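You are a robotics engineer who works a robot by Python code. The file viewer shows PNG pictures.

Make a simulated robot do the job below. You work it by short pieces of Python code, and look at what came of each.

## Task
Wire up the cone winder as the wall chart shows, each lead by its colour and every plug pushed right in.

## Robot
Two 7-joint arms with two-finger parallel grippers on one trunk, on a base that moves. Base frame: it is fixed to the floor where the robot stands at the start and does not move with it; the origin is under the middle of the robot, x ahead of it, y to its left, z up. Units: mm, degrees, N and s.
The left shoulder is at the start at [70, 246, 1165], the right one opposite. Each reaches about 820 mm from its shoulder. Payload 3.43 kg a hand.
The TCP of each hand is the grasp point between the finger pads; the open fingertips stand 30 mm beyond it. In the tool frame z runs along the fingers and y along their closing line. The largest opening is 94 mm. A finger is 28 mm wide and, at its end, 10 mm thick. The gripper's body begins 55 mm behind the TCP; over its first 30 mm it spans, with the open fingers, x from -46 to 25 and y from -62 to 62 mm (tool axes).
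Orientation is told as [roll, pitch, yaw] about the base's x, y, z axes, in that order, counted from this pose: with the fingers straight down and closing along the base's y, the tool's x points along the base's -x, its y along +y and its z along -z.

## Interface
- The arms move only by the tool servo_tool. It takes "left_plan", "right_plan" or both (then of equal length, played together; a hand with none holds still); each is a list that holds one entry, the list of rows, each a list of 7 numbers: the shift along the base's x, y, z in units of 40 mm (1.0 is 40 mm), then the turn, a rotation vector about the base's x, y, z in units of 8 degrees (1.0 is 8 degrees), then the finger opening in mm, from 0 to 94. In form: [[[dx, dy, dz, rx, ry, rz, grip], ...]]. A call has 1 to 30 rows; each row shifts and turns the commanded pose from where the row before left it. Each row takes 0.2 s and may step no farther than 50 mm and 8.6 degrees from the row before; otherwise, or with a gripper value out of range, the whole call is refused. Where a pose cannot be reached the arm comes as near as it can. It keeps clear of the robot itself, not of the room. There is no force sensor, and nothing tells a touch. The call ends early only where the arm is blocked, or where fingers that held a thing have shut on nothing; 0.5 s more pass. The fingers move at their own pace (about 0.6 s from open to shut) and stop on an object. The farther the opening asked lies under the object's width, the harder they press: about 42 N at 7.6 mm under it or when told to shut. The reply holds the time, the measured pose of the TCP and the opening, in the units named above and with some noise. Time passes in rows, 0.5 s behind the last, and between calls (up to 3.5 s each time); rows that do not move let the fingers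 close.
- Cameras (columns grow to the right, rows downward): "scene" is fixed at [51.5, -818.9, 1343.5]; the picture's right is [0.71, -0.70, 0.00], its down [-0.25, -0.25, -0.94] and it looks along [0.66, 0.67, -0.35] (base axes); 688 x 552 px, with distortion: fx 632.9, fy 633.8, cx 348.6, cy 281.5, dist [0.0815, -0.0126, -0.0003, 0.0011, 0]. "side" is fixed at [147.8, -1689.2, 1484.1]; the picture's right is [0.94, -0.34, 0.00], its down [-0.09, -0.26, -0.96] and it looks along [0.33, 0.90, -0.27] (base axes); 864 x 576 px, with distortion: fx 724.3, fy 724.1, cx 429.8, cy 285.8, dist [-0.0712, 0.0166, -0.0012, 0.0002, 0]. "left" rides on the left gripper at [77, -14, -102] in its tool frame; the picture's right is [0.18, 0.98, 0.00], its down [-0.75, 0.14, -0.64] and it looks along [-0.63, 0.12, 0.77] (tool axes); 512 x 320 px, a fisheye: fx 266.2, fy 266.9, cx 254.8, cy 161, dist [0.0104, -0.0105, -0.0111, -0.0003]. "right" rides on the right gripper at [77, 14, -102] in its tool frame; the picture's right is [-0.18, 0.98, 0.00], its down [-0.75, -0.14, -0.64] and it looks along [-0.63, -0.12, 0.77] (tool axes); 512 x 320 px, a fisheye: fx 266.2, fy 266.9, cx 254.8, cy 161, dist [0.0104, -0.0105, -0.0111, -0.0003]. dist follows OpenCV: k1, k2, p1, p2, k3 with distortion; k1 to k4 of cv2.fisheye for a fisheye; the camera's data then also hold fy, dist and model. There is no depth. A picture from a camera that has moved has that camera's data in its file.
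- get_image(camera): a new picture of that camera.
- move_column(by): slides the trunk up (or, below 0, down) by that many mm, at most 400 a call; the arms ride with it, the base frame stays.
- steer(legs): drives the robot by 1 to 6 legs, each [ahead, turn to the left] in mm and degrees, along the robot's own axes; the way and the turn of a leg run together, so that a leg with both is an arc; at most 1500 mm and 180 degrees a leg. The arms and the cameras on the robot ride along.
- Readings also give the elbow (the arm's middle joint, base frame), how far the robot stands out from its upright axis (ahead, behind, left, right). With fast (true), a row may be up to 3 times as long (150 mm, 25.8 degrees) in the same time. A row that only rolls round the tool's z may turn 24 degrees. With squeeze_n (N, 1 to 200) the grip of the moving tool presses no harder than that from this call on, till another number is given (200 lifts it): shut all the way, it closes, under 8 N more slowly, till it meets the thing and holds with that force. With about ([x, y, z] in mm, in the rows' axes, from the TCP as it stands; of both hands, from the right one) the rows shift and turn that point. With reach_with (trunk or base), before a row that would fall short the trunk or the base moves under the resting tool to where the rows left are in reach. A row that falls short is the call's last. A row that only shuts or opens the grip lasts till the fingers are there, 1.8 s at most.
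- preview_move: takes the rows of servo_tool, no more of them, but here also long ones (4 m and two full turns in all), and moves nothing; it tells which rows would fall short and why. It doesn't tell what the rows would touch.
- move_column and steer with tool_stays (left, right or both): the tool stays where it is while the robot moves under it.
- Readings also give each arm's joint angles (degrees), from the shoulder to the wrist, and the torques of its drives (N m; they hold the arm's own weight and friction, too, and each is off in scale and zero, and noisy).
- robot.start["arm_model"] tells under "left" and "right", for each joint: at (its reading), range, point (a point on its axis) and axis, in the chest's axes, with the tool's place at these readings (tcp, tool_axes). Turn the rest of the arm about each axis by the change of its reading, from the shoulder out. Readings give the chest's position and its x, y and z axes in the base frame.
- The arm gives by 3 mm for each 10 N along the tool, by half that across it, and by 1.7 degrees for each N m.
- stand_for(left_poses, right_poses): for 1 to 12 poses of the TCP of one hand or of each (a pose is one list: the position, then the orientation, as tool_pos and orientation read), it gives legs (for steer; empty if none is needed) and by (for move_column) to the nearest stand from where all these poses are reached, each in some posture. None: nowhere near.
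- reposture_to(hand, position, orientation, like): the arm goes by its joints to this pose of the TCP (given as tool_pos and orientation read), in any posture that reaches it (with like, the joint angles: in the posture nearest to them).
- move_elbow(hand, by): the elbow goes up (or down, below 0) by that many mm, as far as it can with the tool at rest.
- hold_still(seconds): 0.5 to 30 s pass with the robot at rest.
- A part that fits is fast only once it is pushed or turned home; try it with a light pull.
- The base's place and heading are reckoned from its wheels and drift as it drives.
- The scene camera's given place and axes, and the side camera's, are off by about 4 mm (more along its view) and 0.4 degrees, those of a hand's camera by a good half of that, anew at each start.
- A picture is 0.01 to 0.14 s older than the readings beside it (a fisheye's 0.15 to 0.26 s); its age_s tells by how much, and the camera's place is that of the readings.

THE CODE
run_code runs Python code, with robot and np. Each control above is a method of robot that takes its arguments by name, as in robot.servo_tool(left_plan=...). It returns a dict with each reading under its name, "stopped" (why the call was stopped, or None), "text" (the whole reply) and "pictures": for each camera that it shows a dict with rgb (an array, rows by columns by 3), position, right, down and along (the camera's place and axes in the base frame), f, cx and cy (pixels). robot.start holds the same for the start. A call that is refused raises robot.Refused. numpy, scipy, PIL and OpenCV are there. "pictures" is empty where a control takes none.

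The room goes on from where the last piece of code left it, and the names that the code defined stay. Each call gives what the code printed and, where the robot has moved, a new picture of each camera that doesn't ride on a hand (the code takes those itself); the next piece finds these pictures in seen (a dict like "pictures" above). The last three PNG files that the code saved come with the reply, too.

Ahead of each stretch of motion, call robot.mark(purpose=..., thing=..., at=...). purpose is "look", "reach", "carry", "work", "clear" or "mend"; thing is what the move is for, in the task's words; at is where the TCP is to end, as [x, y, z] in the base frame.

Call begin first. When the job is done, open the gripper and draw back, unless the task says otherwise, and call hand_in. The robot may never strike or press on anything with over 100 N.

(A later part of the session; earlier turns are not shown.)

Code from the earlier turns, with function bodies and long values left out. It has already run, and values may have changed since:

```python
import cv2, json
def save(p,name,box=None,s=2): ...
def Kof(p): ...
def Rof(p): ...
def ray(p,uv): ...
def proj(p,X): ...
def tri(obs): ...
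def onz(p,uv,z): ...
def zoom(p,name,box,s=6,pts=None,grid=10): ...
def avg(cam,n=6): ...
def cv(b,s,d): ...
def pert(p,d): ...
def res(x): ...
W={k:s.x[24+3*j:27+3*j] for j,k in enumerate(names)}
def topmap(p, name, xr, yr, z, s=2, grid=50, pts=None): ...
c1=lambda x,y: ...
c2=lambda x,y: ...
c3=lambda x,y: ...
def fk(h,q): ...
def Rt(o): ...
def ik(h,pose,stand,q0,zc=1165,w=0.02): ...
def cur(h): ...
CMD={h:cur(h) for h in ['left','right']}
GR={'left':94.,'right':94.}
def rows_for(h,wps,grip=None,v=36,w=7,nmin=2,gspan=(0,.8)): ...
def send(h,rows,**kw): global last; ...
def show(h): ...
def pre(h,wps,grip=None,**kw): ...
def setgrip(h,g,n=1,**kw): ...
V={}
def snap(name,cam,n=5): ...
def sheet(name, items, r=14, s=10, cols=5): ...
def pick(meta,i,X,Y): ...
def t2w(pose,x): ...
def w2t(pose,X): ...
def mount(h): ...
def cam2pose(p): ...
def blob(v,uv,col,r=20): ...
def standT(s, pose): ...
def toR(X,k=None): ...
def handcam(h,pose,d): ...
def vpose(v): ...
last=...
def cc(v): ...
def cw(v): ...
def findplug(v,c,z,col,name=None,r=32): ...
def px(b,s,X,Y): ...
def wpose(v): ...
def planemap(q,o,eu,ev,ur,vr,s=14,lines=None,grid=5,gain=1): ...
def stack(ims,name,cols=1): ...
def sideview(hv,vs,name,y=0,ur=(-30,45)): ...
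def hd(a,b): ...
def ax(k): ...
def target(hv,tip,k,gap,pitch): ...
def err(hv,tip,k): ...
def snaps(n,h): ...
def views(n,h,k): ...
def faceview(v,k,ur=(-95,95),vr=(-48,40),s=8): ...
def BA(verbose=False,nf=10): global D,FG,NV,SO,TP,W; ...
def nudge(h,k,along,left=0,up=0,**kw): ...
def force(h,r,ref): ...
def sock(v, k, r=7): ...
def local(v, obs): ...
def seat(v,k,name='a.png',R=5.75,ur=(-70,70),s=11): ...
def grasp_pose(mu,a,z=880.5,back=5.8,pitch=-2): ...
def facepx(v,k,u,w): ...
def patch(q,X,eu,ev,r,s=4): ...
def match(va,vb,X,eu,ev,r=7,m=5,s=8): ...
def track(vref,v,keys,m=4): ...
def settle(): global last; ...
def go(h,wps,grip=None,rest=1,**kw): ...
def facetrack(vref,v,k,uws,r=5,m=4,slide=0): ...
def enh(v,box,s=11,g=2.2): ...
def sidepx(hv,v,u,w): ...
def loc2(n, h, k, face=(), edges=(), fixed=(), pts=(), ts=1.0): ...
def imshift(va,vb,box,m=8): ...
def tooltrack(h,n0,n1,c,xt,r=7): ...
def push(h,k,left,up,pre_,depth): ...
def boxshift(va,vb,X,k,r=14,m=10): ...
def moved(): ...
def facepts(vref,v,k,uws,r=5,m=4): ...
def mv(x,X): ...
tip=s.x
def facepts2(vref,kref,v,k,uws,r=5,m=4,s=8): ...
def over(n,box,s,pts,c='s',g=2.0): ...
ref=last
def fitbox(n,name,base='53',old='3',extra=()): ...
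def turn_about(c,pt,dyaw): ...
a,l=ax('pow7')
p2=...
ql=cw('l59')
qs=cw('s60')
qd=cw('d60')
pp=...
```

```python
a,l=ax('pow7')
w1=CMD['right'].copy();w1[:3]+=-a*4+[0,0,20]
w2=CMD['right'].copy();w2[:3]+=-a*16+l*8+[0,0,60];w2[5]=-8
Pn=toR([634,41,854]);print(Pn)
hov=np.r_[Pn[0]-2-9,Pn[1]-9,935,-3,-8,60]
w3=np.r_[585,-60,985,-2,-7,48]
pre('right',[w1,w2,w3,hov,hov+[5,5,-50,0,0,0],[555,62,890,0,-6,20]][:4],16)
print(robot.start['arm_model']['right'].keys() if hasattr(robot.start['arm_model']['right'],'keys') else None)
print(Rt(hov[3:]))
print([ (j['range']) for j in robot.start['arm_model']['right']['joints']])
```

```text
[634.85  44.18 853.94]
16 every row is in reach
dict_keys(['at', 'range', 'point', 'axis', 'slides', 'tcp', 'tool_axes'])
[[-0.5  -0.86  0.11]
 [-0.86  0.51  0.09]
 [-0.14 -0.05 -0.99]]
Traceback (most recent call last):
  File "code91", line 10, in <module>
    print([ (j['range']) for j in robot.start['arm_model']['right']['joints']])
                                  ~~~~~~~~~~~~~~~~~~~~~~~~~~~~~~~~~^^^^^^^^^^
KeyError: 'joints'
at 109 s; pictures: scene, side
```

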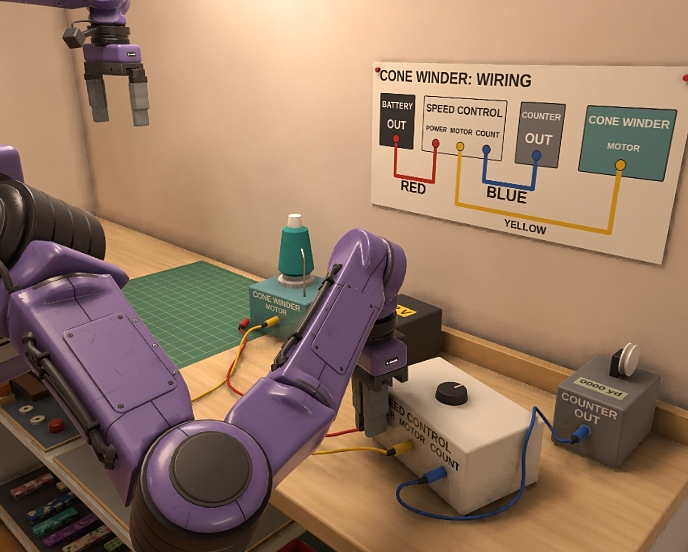

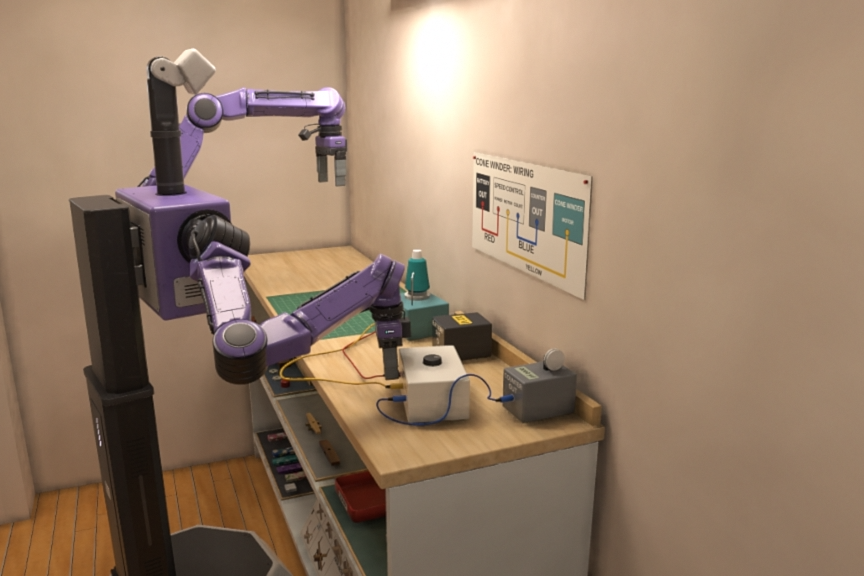

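```python
robot.mark(purpose='clear',thing='red plug in POWER',at=[float(x) for x in w2[:3]])
setgrip('right',28);snaps(61,'right');seat('r61','pow7','a.png',ur=(-40,90))
rows,end,g=rows_for('right',[w1,w2,w3,hov],17,gspan=(.35,.8))
robot.mark(purpose='reach',thing='red lead by its free plug',at=[float(x) for x in hov[:3]])
go('right',[w1,w2,w3,hov],17,rest=2,gspan=(.35,.8))
snaps(62,'right');zoom(cw('r62'),'b.png',(0,0,512,320),3)
topmap(cc('r62'),'c.png',(570,710),(-30,120),854,7,grid=10)
imshift('s58','s62',(428,350,450,368))
```

```text
right t 109.6 cmd [ 553.55 -337.27  913.92    0.16   -2.44  -11.9 ] is [ 554.7 -337.7  913.     0.3   -2.7  -11.9] open 28.3 
  q [147.1, 124.7, 37.1, 125.4, -69.2, -129.4, 85.2] tau [4.05, -9.0, 6.63, 3.18, 0.1, -0.02, 0.02] elbow [243.6, -458.9, 1028.1] chest [104.6, 12.4, 1165.8]
right t 113.2 cmd [623.85  35.18 935.    -3.    -8.    60.  ] is [626.6  34.4 934.7  -3.   -7.9  60.1] open 16.3 
  q [115.5, 32.7, 53.4, 104.5, -60.5, -67.9, 38.0] tau [14.25, -0.41, 7.36, -2.41, -0.11, 0.09, -0.03] elbow [506.6, -270.8, 1259.3] chest [104.6, 12.2, 1165.5]
shift px s58 s62 [0. 0.] 1.0
at 113 s; pictures: scene, side, a.png, b.png, c.png
```

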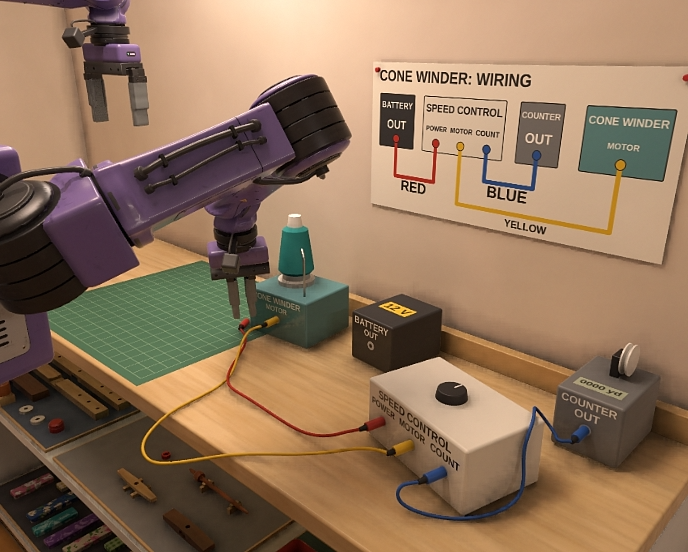

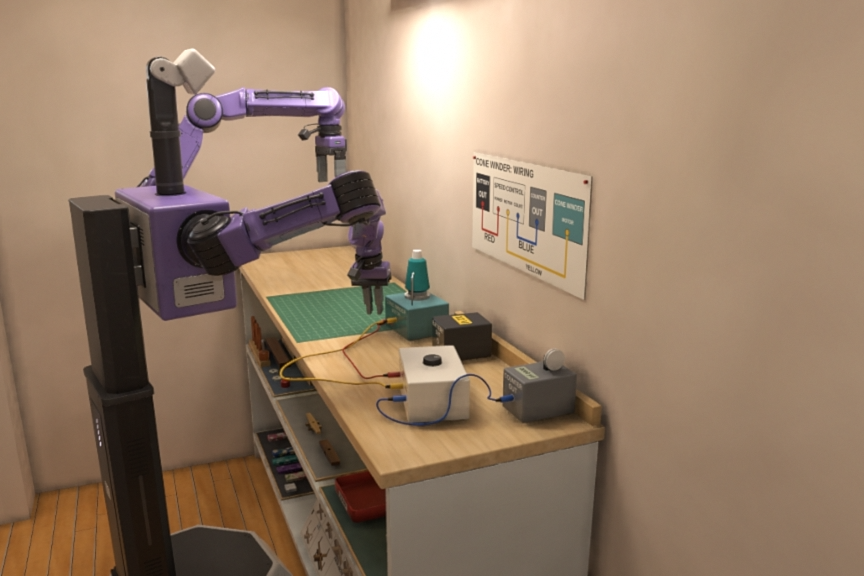

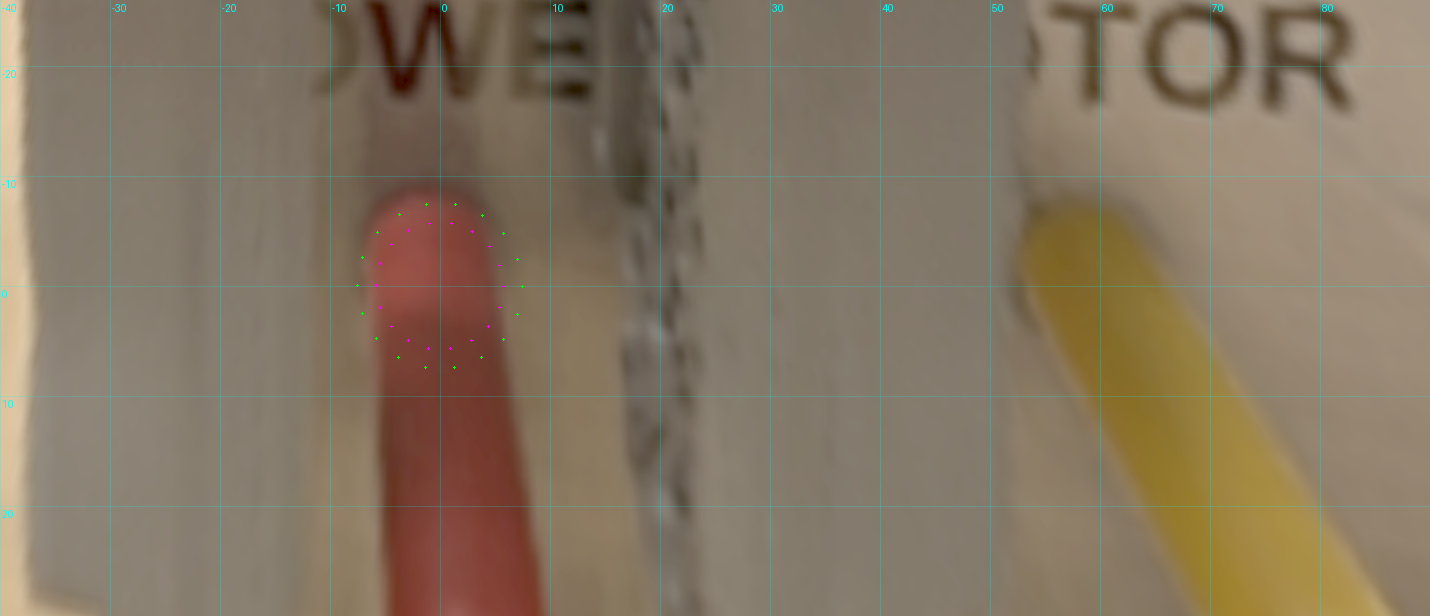

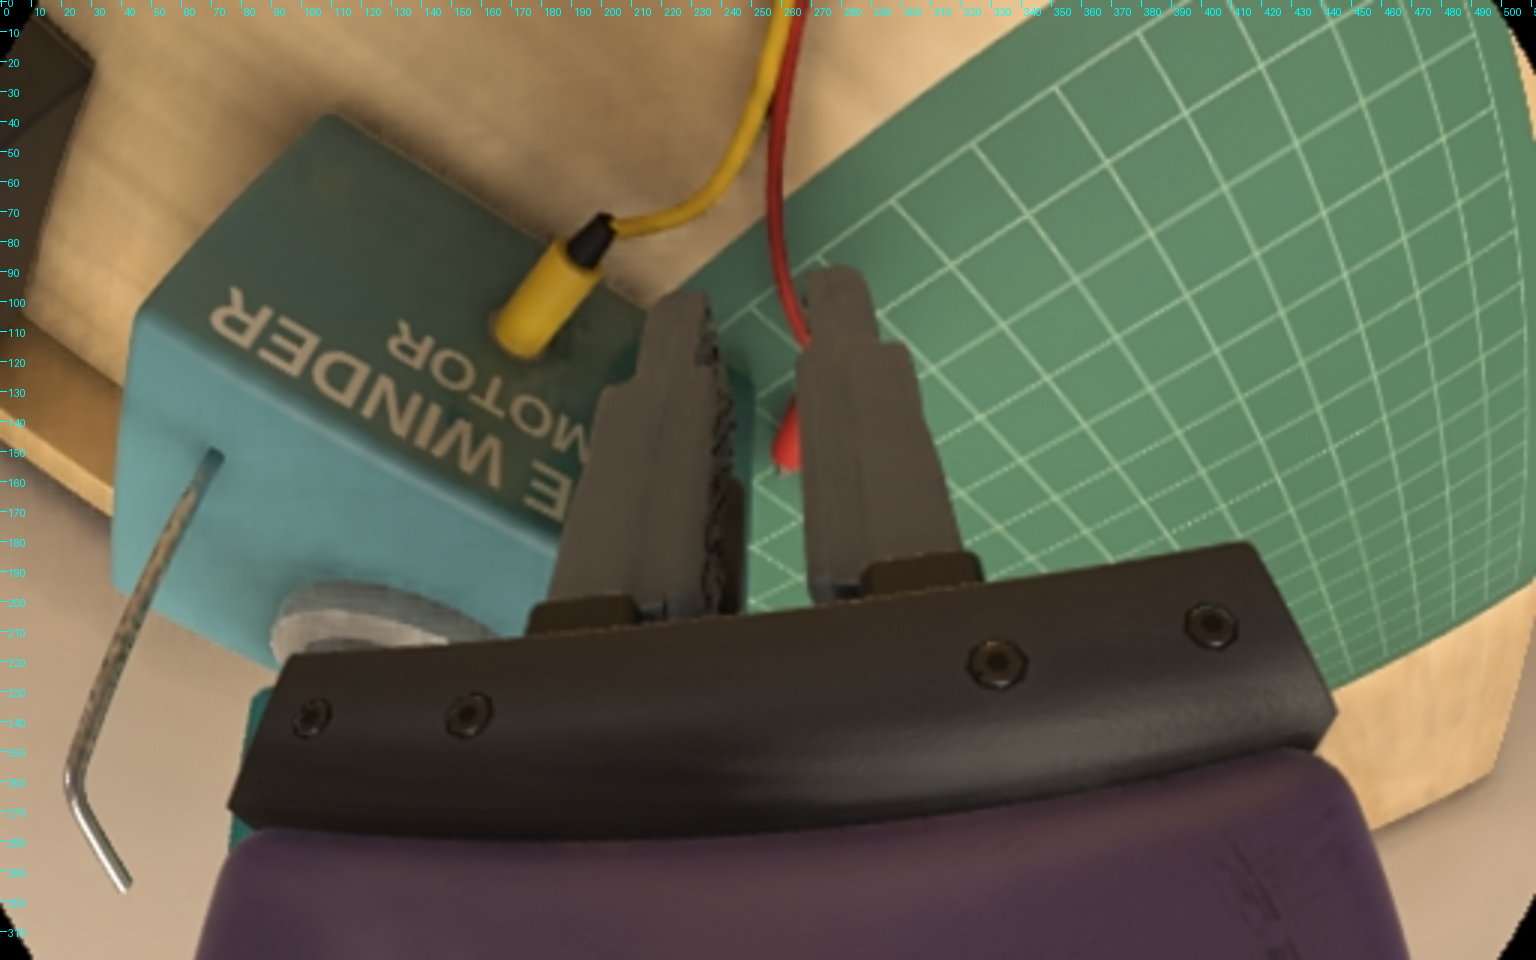

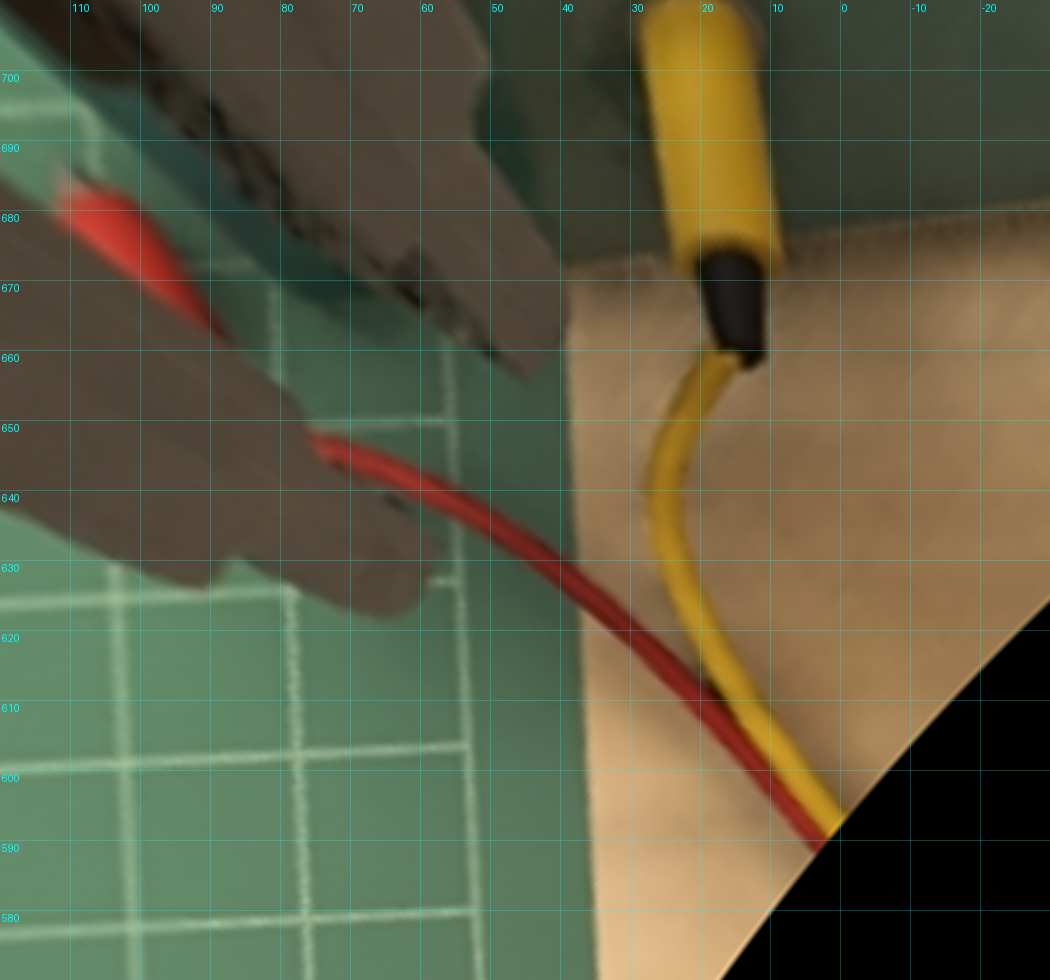

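```python
ex=np.array([1.,0,0]);ey=np.array([0,1.,0])
g0=W['g0'];gx=np.array([23.4,1.25,0]);gy=np.array([-1.3,24.85,0])
def gridpts(v,I,J,z=851.7):
    q=cw(v);out=[];s=6;r=7;m=5
    eu=gx/np.linalg.norm(gx);ev=gy/np.linalg.norm(gy)
    t=(np.arange(2*r*s+1)-r*s)/s
    for i in I:
        for j in J:
            X=g0+i*gx+j*gy;X[2]=z;uv=proj(q,X)
            if not(12<uv[0]<500 and 12<uv[1]<300): continue
            B=patch(q,X,eu,ev,r+m,s);A0=patch(q,X,eu,ev,r,s);n=A0.shape[0];t=(np.arange(n)-r*s)/s
            A=np.maximum(np.exp(-t[:,None]**2/.8),np.exp(-t[None]**2/.8)).astype(np.float32)
            if B.ndim==3:B=B.sum(2).astype(np.float32)
            c=cv2.matchTemplate(B,A,cv2.TM_CCOEFF_NORMED);_,mx,_,l=cv2.minMaxLoc(c);d=(np.array(l)-m*s)/s
            if mx>.8: out.append(((i,j),X,tuple(proj(q,X+d[0]*eu+d[1]*ev))))
    return out
for v in ['r48','r49','r62','r16']:
    G=gridpts(v,range(-4,7),range(0,8))
    if len(G)<5: print(v,len(G));continue
    q=cc(v);P=np.array([onz(q,uv,851.7)[:2] for _,_,uv in G]);A=np.array([[1,i,j] for (i,j),_,_ in G]);co=np.linalg.lstsq(A,P,rcond=None)[0]
    print(v,len(G),co[0],np.linalg.norm(co[1]),np.linalg.norm(co[2]),'camz',q['position'][2]-851.7,'rms',(A@co-P).std())
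print(V['r49']['cmd']['right'],vpose('r49'),V['r62']['cmd']['right'],vpose('r62'))
```

```text
r48 36 [630.75  58.42] 23.631173380989225 24.836396475770858 camz 182.70456145084404 rms 0.1251743383753242
r49 31 [629.22  59.67] 23.426976800644933 24.764772503984933 camz 127.00456145084411 rms 0.15494790758550173
r62 37 [627.77  55.43] 23.82891011350722 25.02068579112076 camz 171.23695025982067 rms 0.13060031512419865
r16 37 [625.59  54.16] 23.814881779849618 25.109549846474216 camz 157.88810706810398 rms 0.1516228866172698
[709.93 162.96 881.3    0.    -2.   -97.5 ] [712.66 161.03 882.34  -0.37  -2.13 -97.57] [623.85  35.18 935.    -3.    -8.    60.  ] [626.47  33.94 935.25  -2.98  -7.93  60.09]
at 113 s; pictures: none, as the robot has not moved
```

```python
pn=np.array([633.8,48.5,881.9,-1,-4,59])
robot.mark(purpose='reach',thing='red lead by its free plug',at=[float(x) for x in pn[:3]])
ref=last
go('right',[np.r_[632,46.5,903,-1.3,-4.6,59],pn],v=18,rest=1);print('F',force('right',last,ref))
snaps(63,'right');zoom(cw('r63'),'a.png',(110,20,410,220),5)
topmap(cc('r63'),'c.png',(590,690),(0,100),853,9,grid=10,pts=[t2w(pn,[x,y,30]) for x in (14,-14) for y in (8,0,-8)])
zoom(cw('s63'),'b.png',(205,260,305,360),10)
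G=gridpts('r63',range(-4,7),range(0,8));q=cc('r63');P=np.array([onz(q,uv,851.7)[:2] for _,_,uv in G]);A=np.array([[1,i,j] for (i,j),_,_ in G]);co=np.linalg.lstsq(A,P,rcond=None)[0]
hz=q['position'][2]-851.7;print(len(G),co[0],'e',hz*24.555/np.linalg.norm(co[1:],axis=1).mean()-hz)
```

```text
right t 114.8 cmd [633.8  48.5 881.9  -1.   -4.   59. ] is [635.4  48.  882.   -1.1  -4.1  58.9] open 16.3 
  q [108.1, 25.7, 51.8, 94.8, -58.7, -65.9, 35.0] tau [15.4, 0.1, 7.06, -2.31, -0.04, 0.12, 0.0] elbow [518.0, -234.4, 1231.7] chest [104.6, 12.6, 1165.5]
F [-0.34 -0.55  1.22]
24 [626.59  53.05] e 2.523348625713737
at 115 s; pictures: scene, side, a.png, c.png, b.png
```

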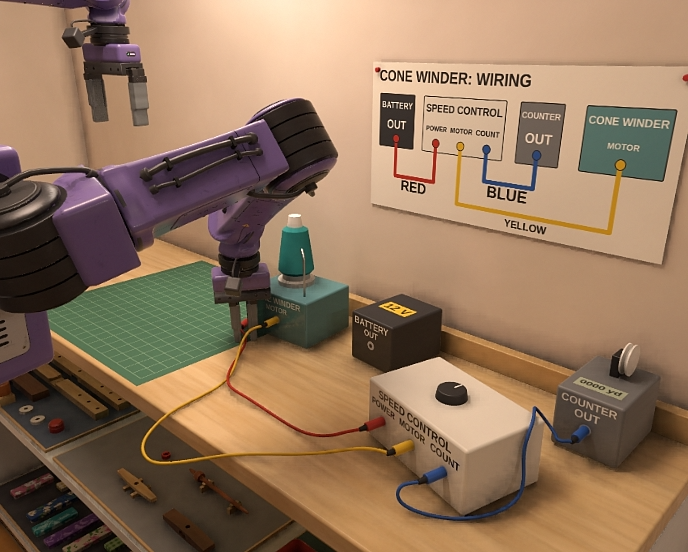

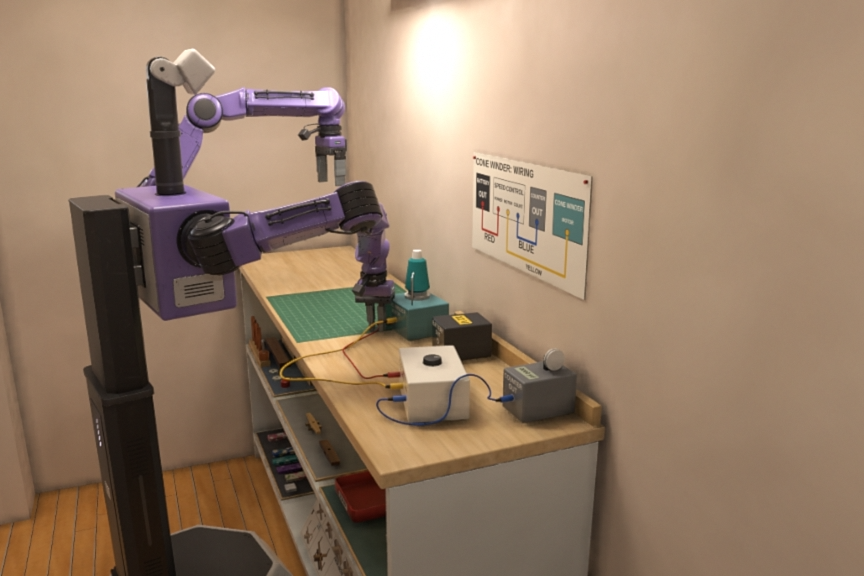

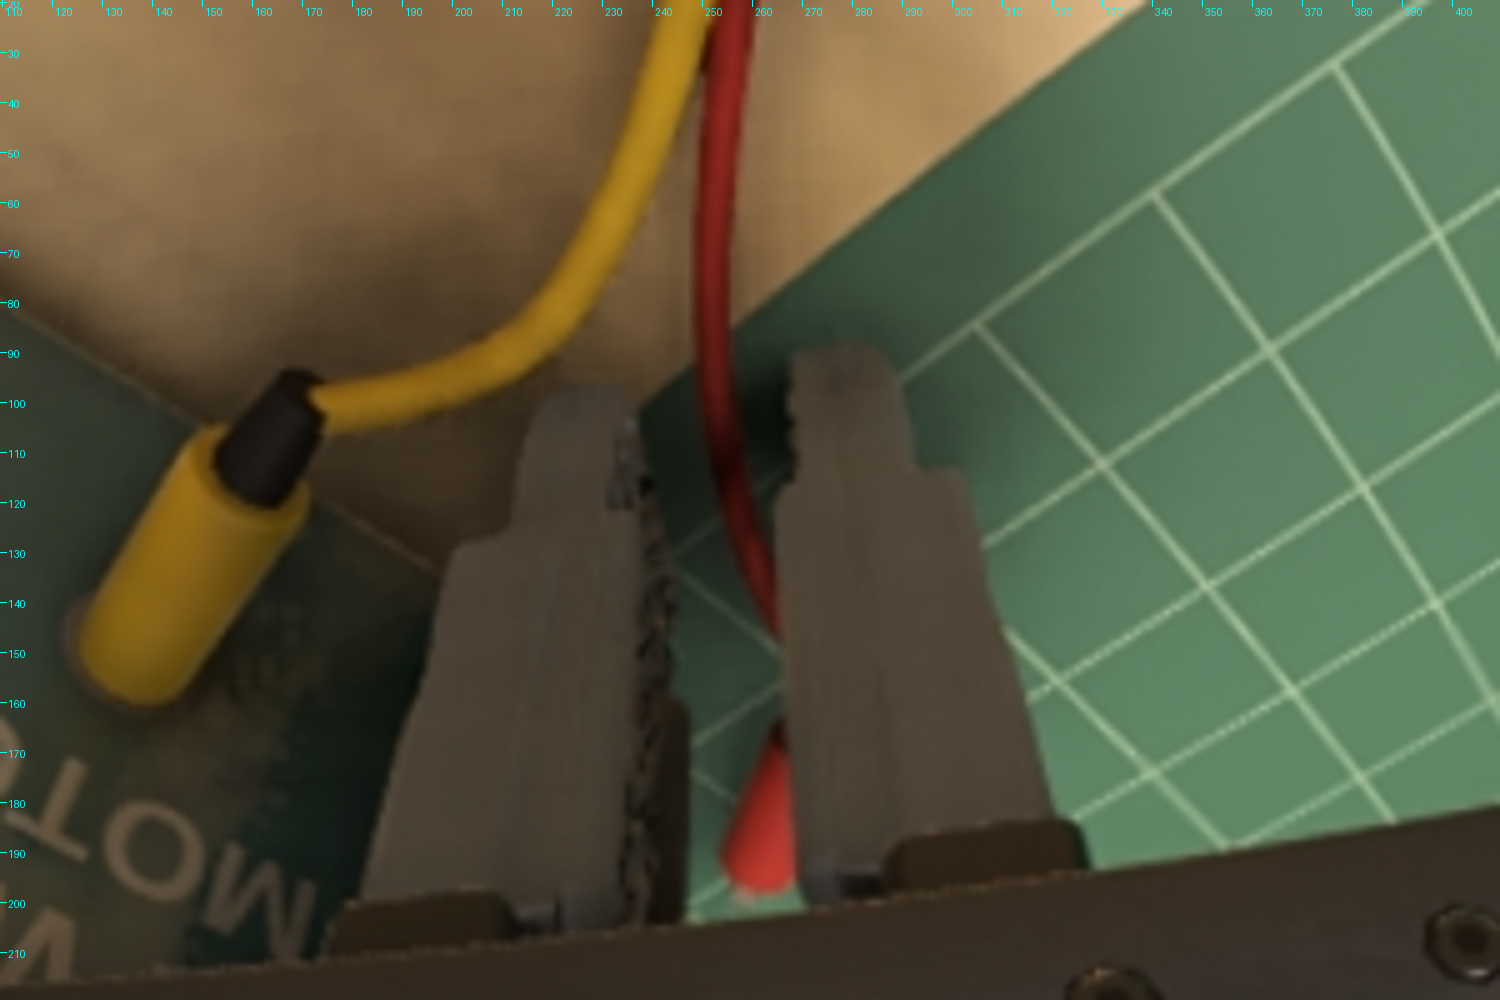

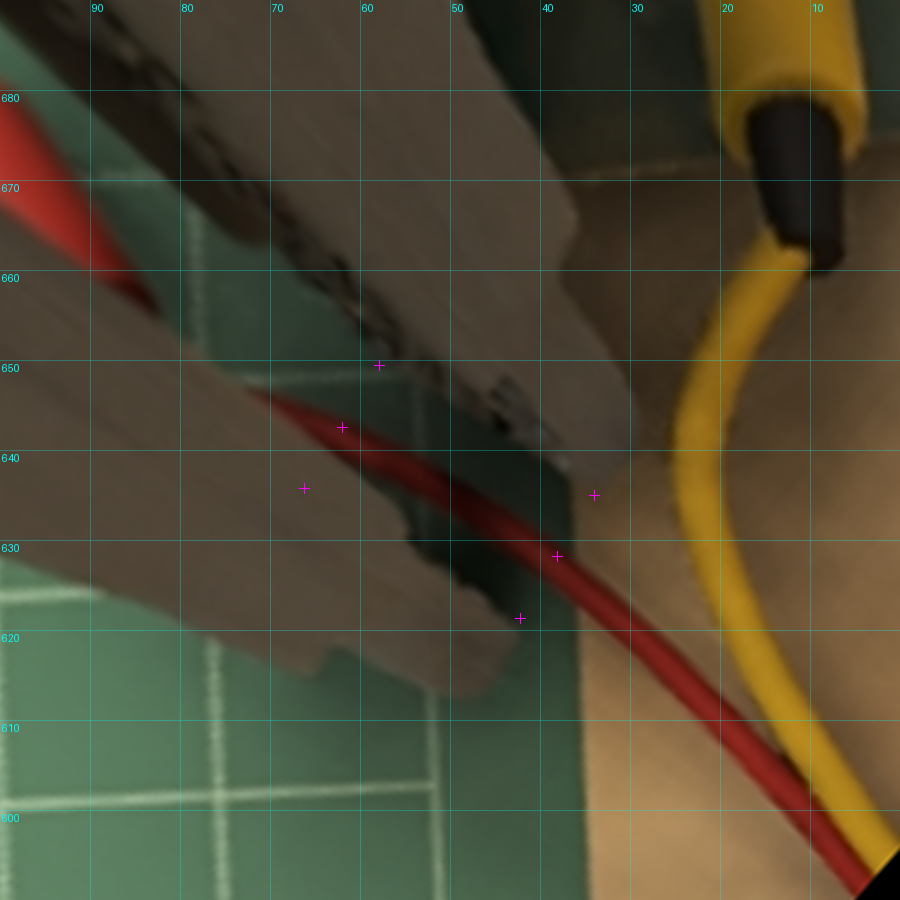

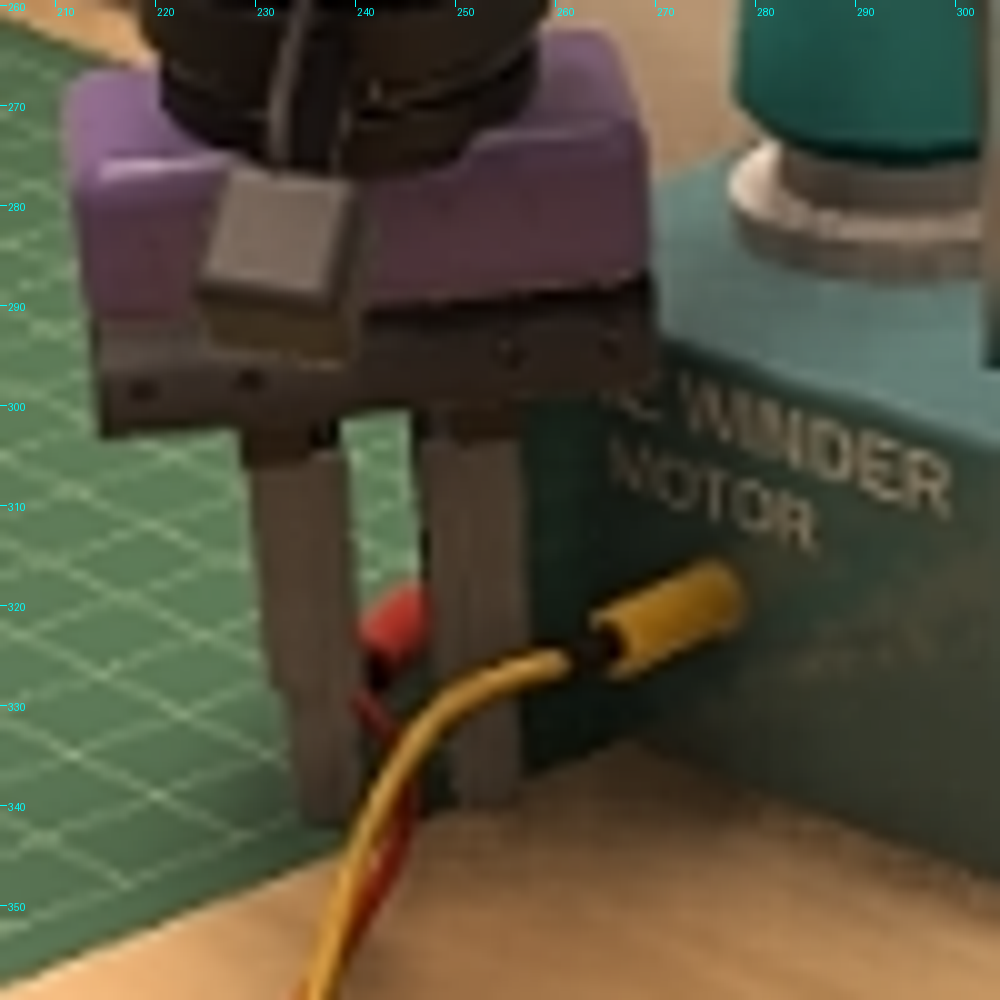

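```python
ok=send('right',[[0,0,-1.6/40,0,0,0,17.],[0,0,0,0,0,0,0.]],squeeze_n=15);CMD['right'][2]-=1.6;GR['right']=0;show('right');print('F',force('right',last,ref))
snaps(64,'right');zoom(cw('r64'),'a.png',(110,20,410,220),5);zoom(cw('s64'),'b.png',(205,260,305,360),10)
```

```text
right t 115.8 cmd [633.8  48.5 880.3  -1.   -4.   59. ] is [635.7  47.7 881.8  -1.1  -4.1  59. ] open 3.1 
  q [107.3, 26.1, 52.8, 94.6, -59.2, -66.6, 35.2] tau [13.56, 1.49, 5.34, -2.25, -0.33, -0.26, -0.07] elbow [520.3, -239.1, 1229.9] chest [104.5, 13.3, 1166.0]
F [ 0.88 -2.23 -2.5 ]
at 116 s; pictures: scene, side, a.png, b.png
```

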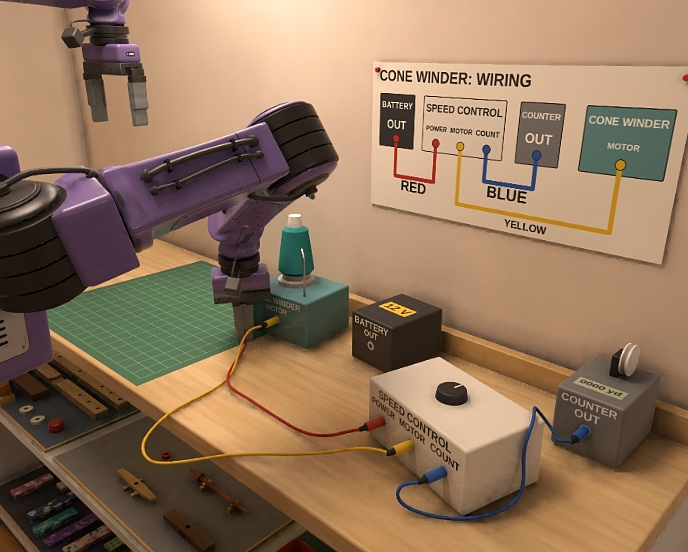

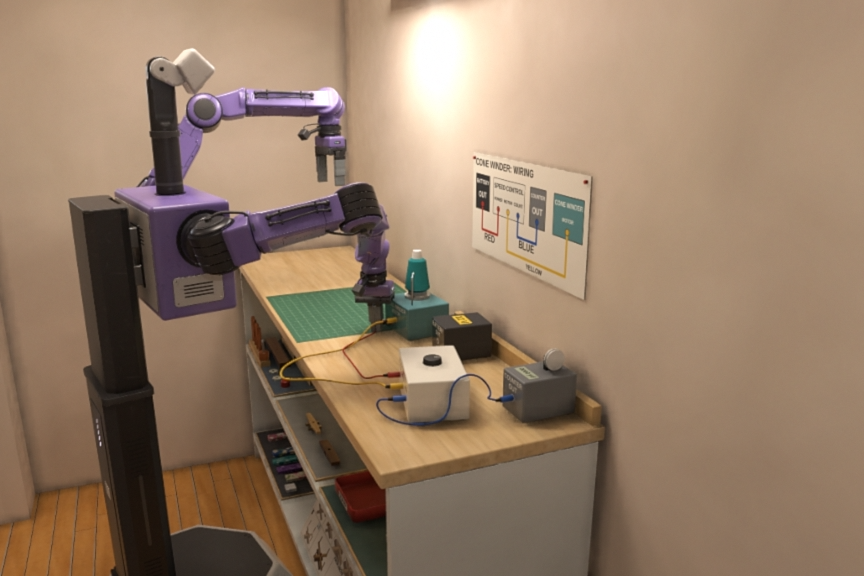

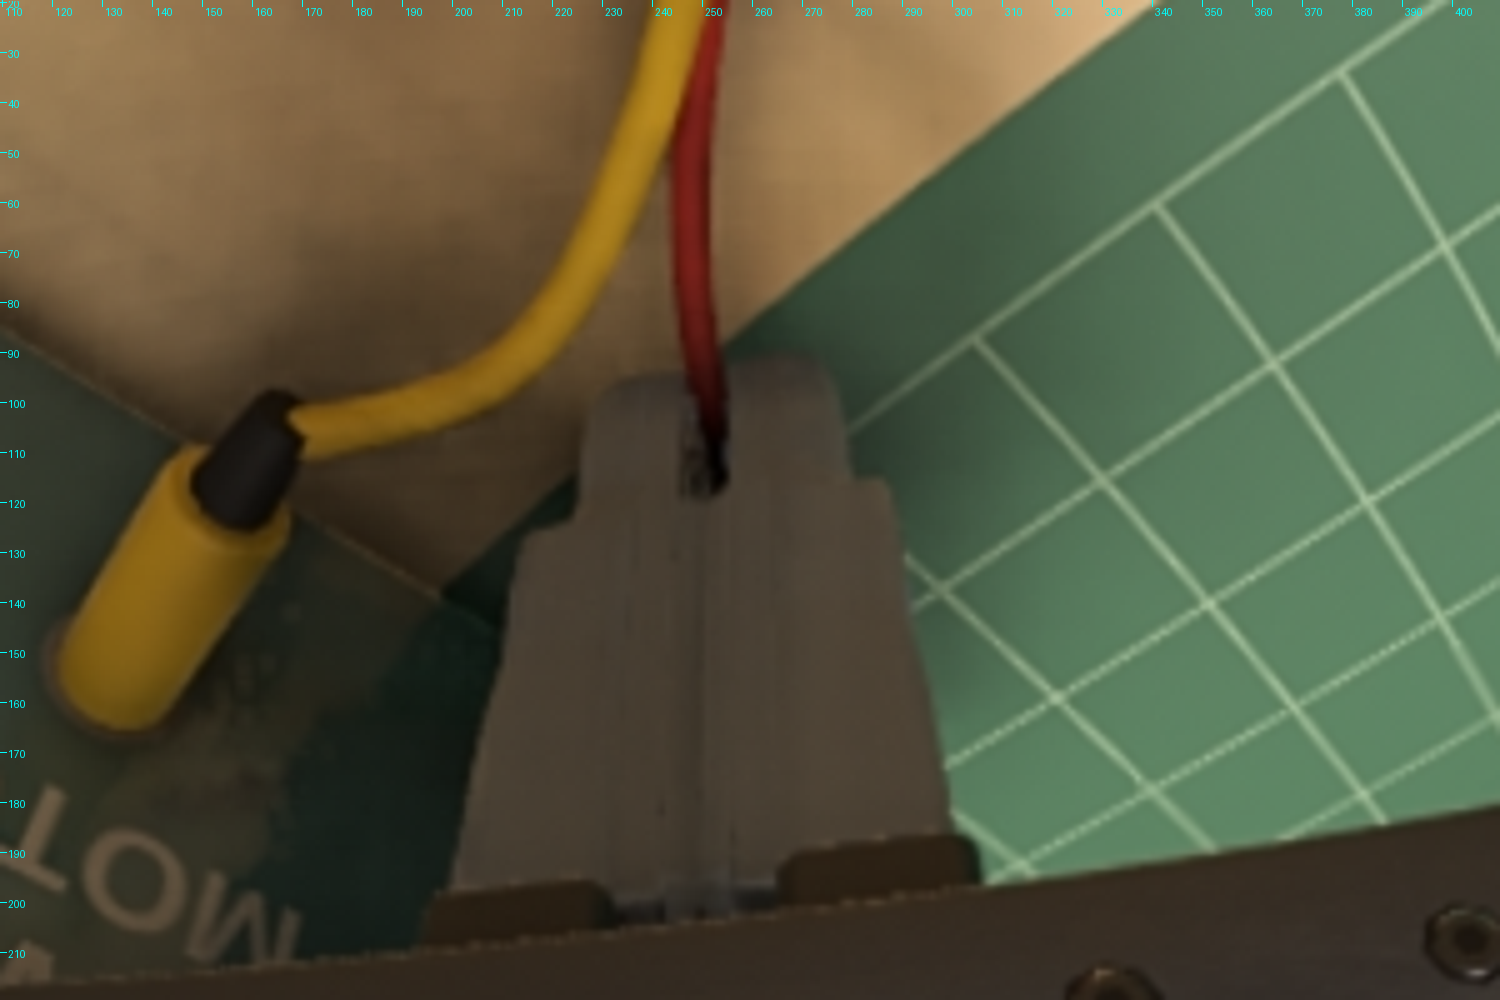

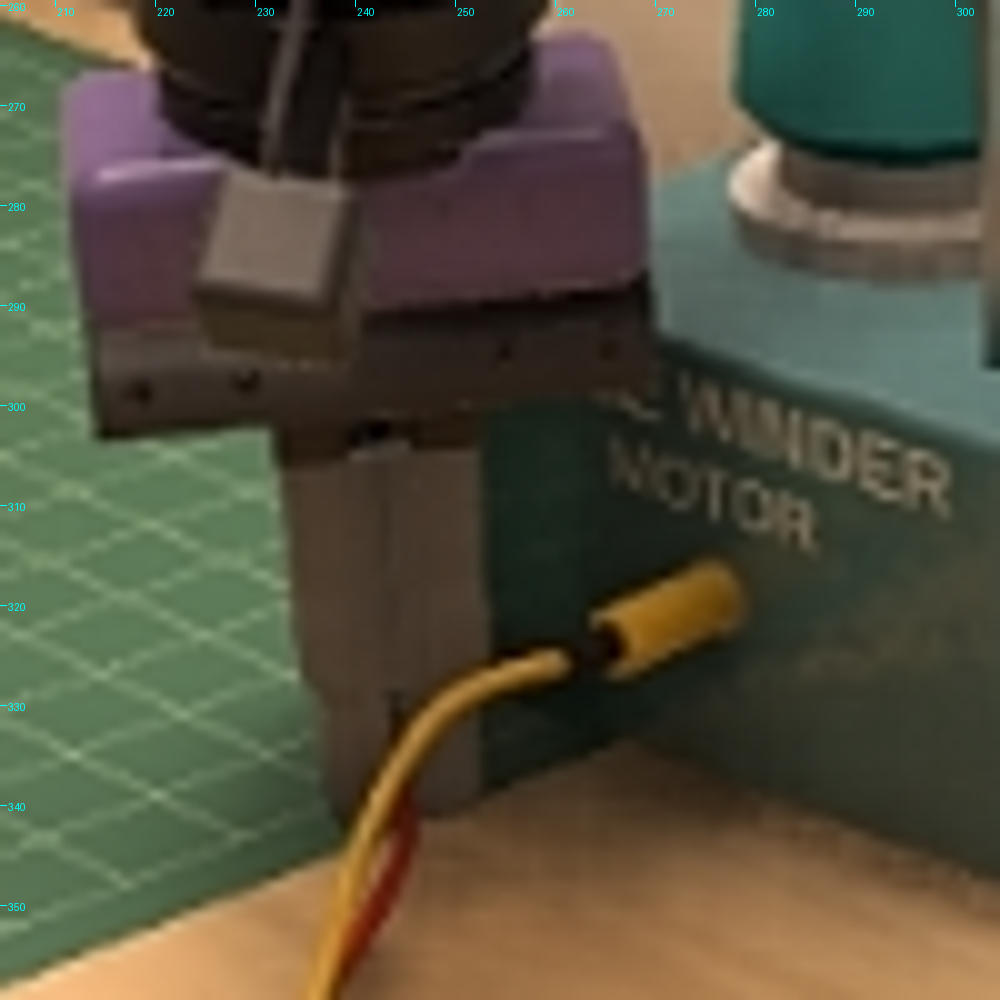

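```python
e1=np.array([622,52,887,-1,-4,57]);e2=np.array([585,60,887,0,-3,44]);e3=np.array([556,63,884,0,-2,34])
robot.mark(purpose='carry',thing='red plug, drawn by its lead clear of the winder',at=[float(x) for x in e3[:3]])
go('right',[e1,e2,e3],v=18,rest=1)
robot.mark(purpose='clear',thing='red lead',at=[float(x) for x in e3[:3]])
setgrip('right',34,squeeze_n=200)
snaps(65,'right');zoom(cw('r65'),'a.png',(0,0,512,320),3);zoom(cw('s65'),'b.png',(150,260,305,400),7)
topmap(cc('r65'),'c.png',(520,680),(0,150),855.5,6,grid=10)
```

```text
right t 118.1 cmd [556.  63. 884.   0.  -2.  34.] is [556.4  61.8 882.7  -0.1  -2.1  34.3] open 3.7 
  q [115.4, 20.4, 47.6, 107.1, -58.4, -61.3, 70.7] tau [14.11, 1.18, 6.67, -1.89, 0.09, 0.07, -0.08] elbow [510.7, -213.4, 1264.8] chest [105.4, 14.2, 1164.5]
right t 119.0 cmd [556.  63. 884.   0.  -2.  34.] is [556.7  61.9 882.6  -0.1  -2.   33.8] open 34.3 
  q [115.4, 20.4, 47.5, 107.0, -58.3, -61.2, 71.0] tau [14.76, 0.53, 6.41, -2.21, 0.03, 0.03, -0.02] elbow [510.7, -213.4, 1264.8] chest [105.4, 14.1, 1164.5]
at 119 s; pictures: scene, side, a.png, b.png, c.png
```

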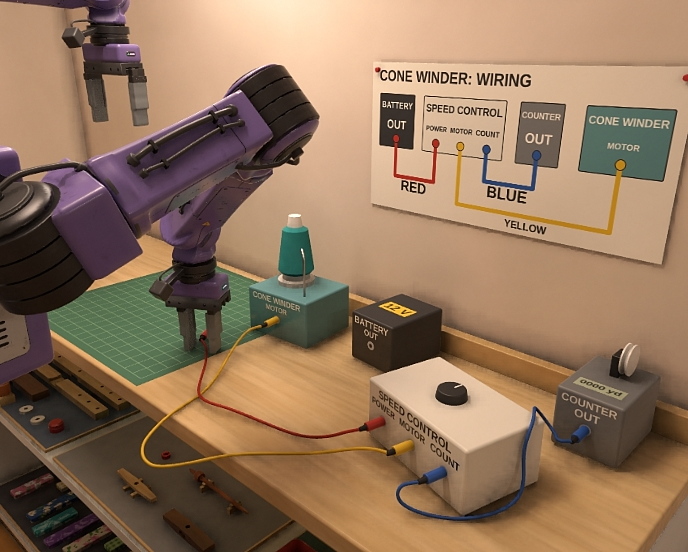

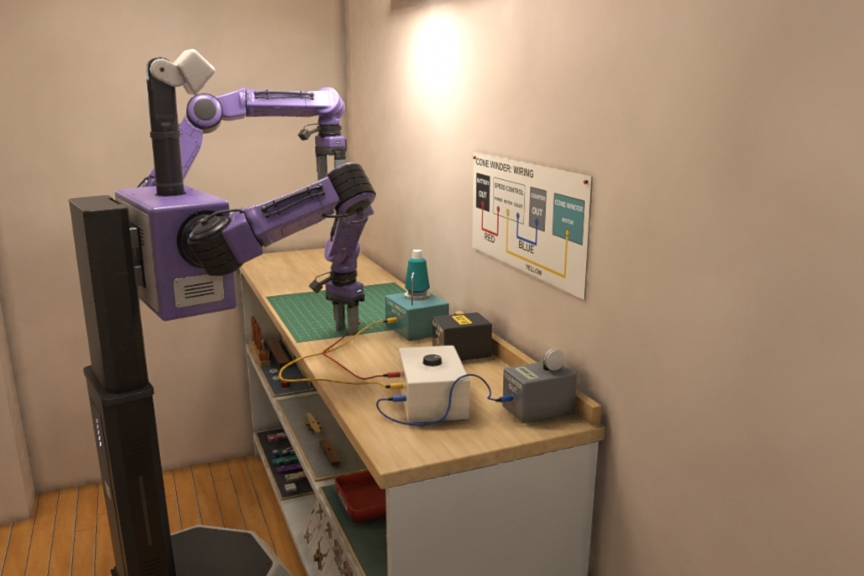

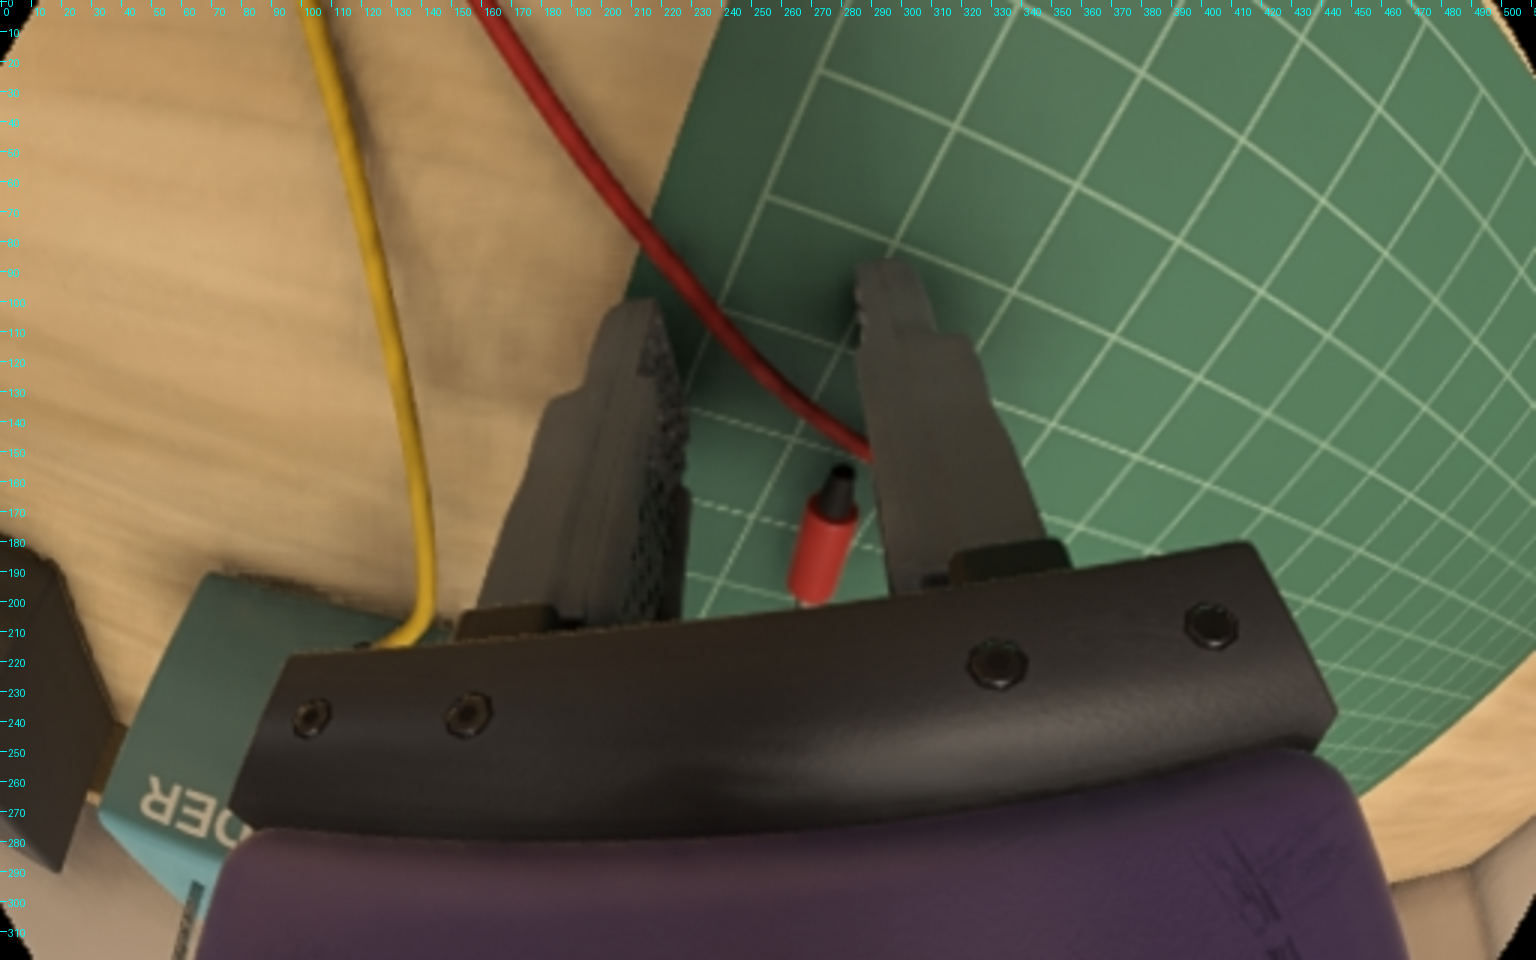

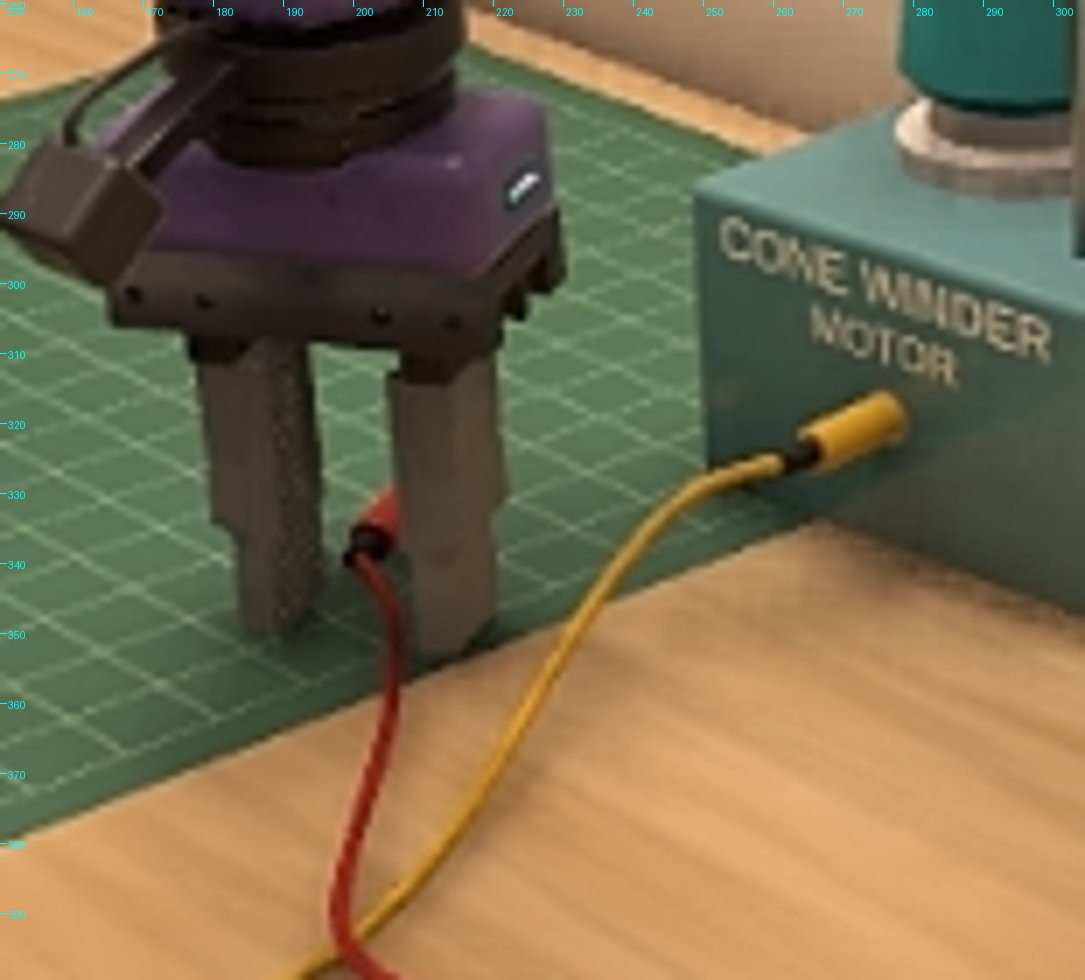

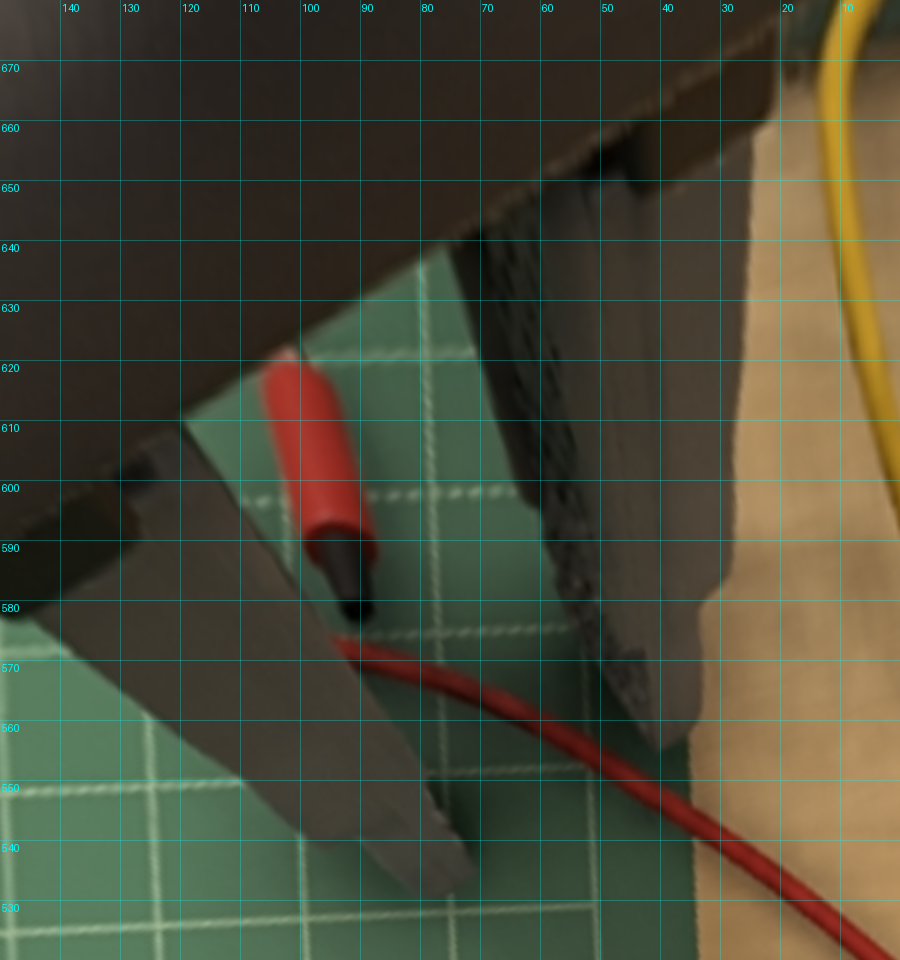

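```python
snaps(66,'right');zoom(cw('r66'),'a.png',(150,60,400,230),5);zoom(cw('s66'),'b.png',(170,300,240,370),14)
topmap(cc('r66'),'c.png',(520,680),(0,150),855.5,6,grid=10)
```

```text
at 119 s; pictures: a.png, b.png, c.png
```

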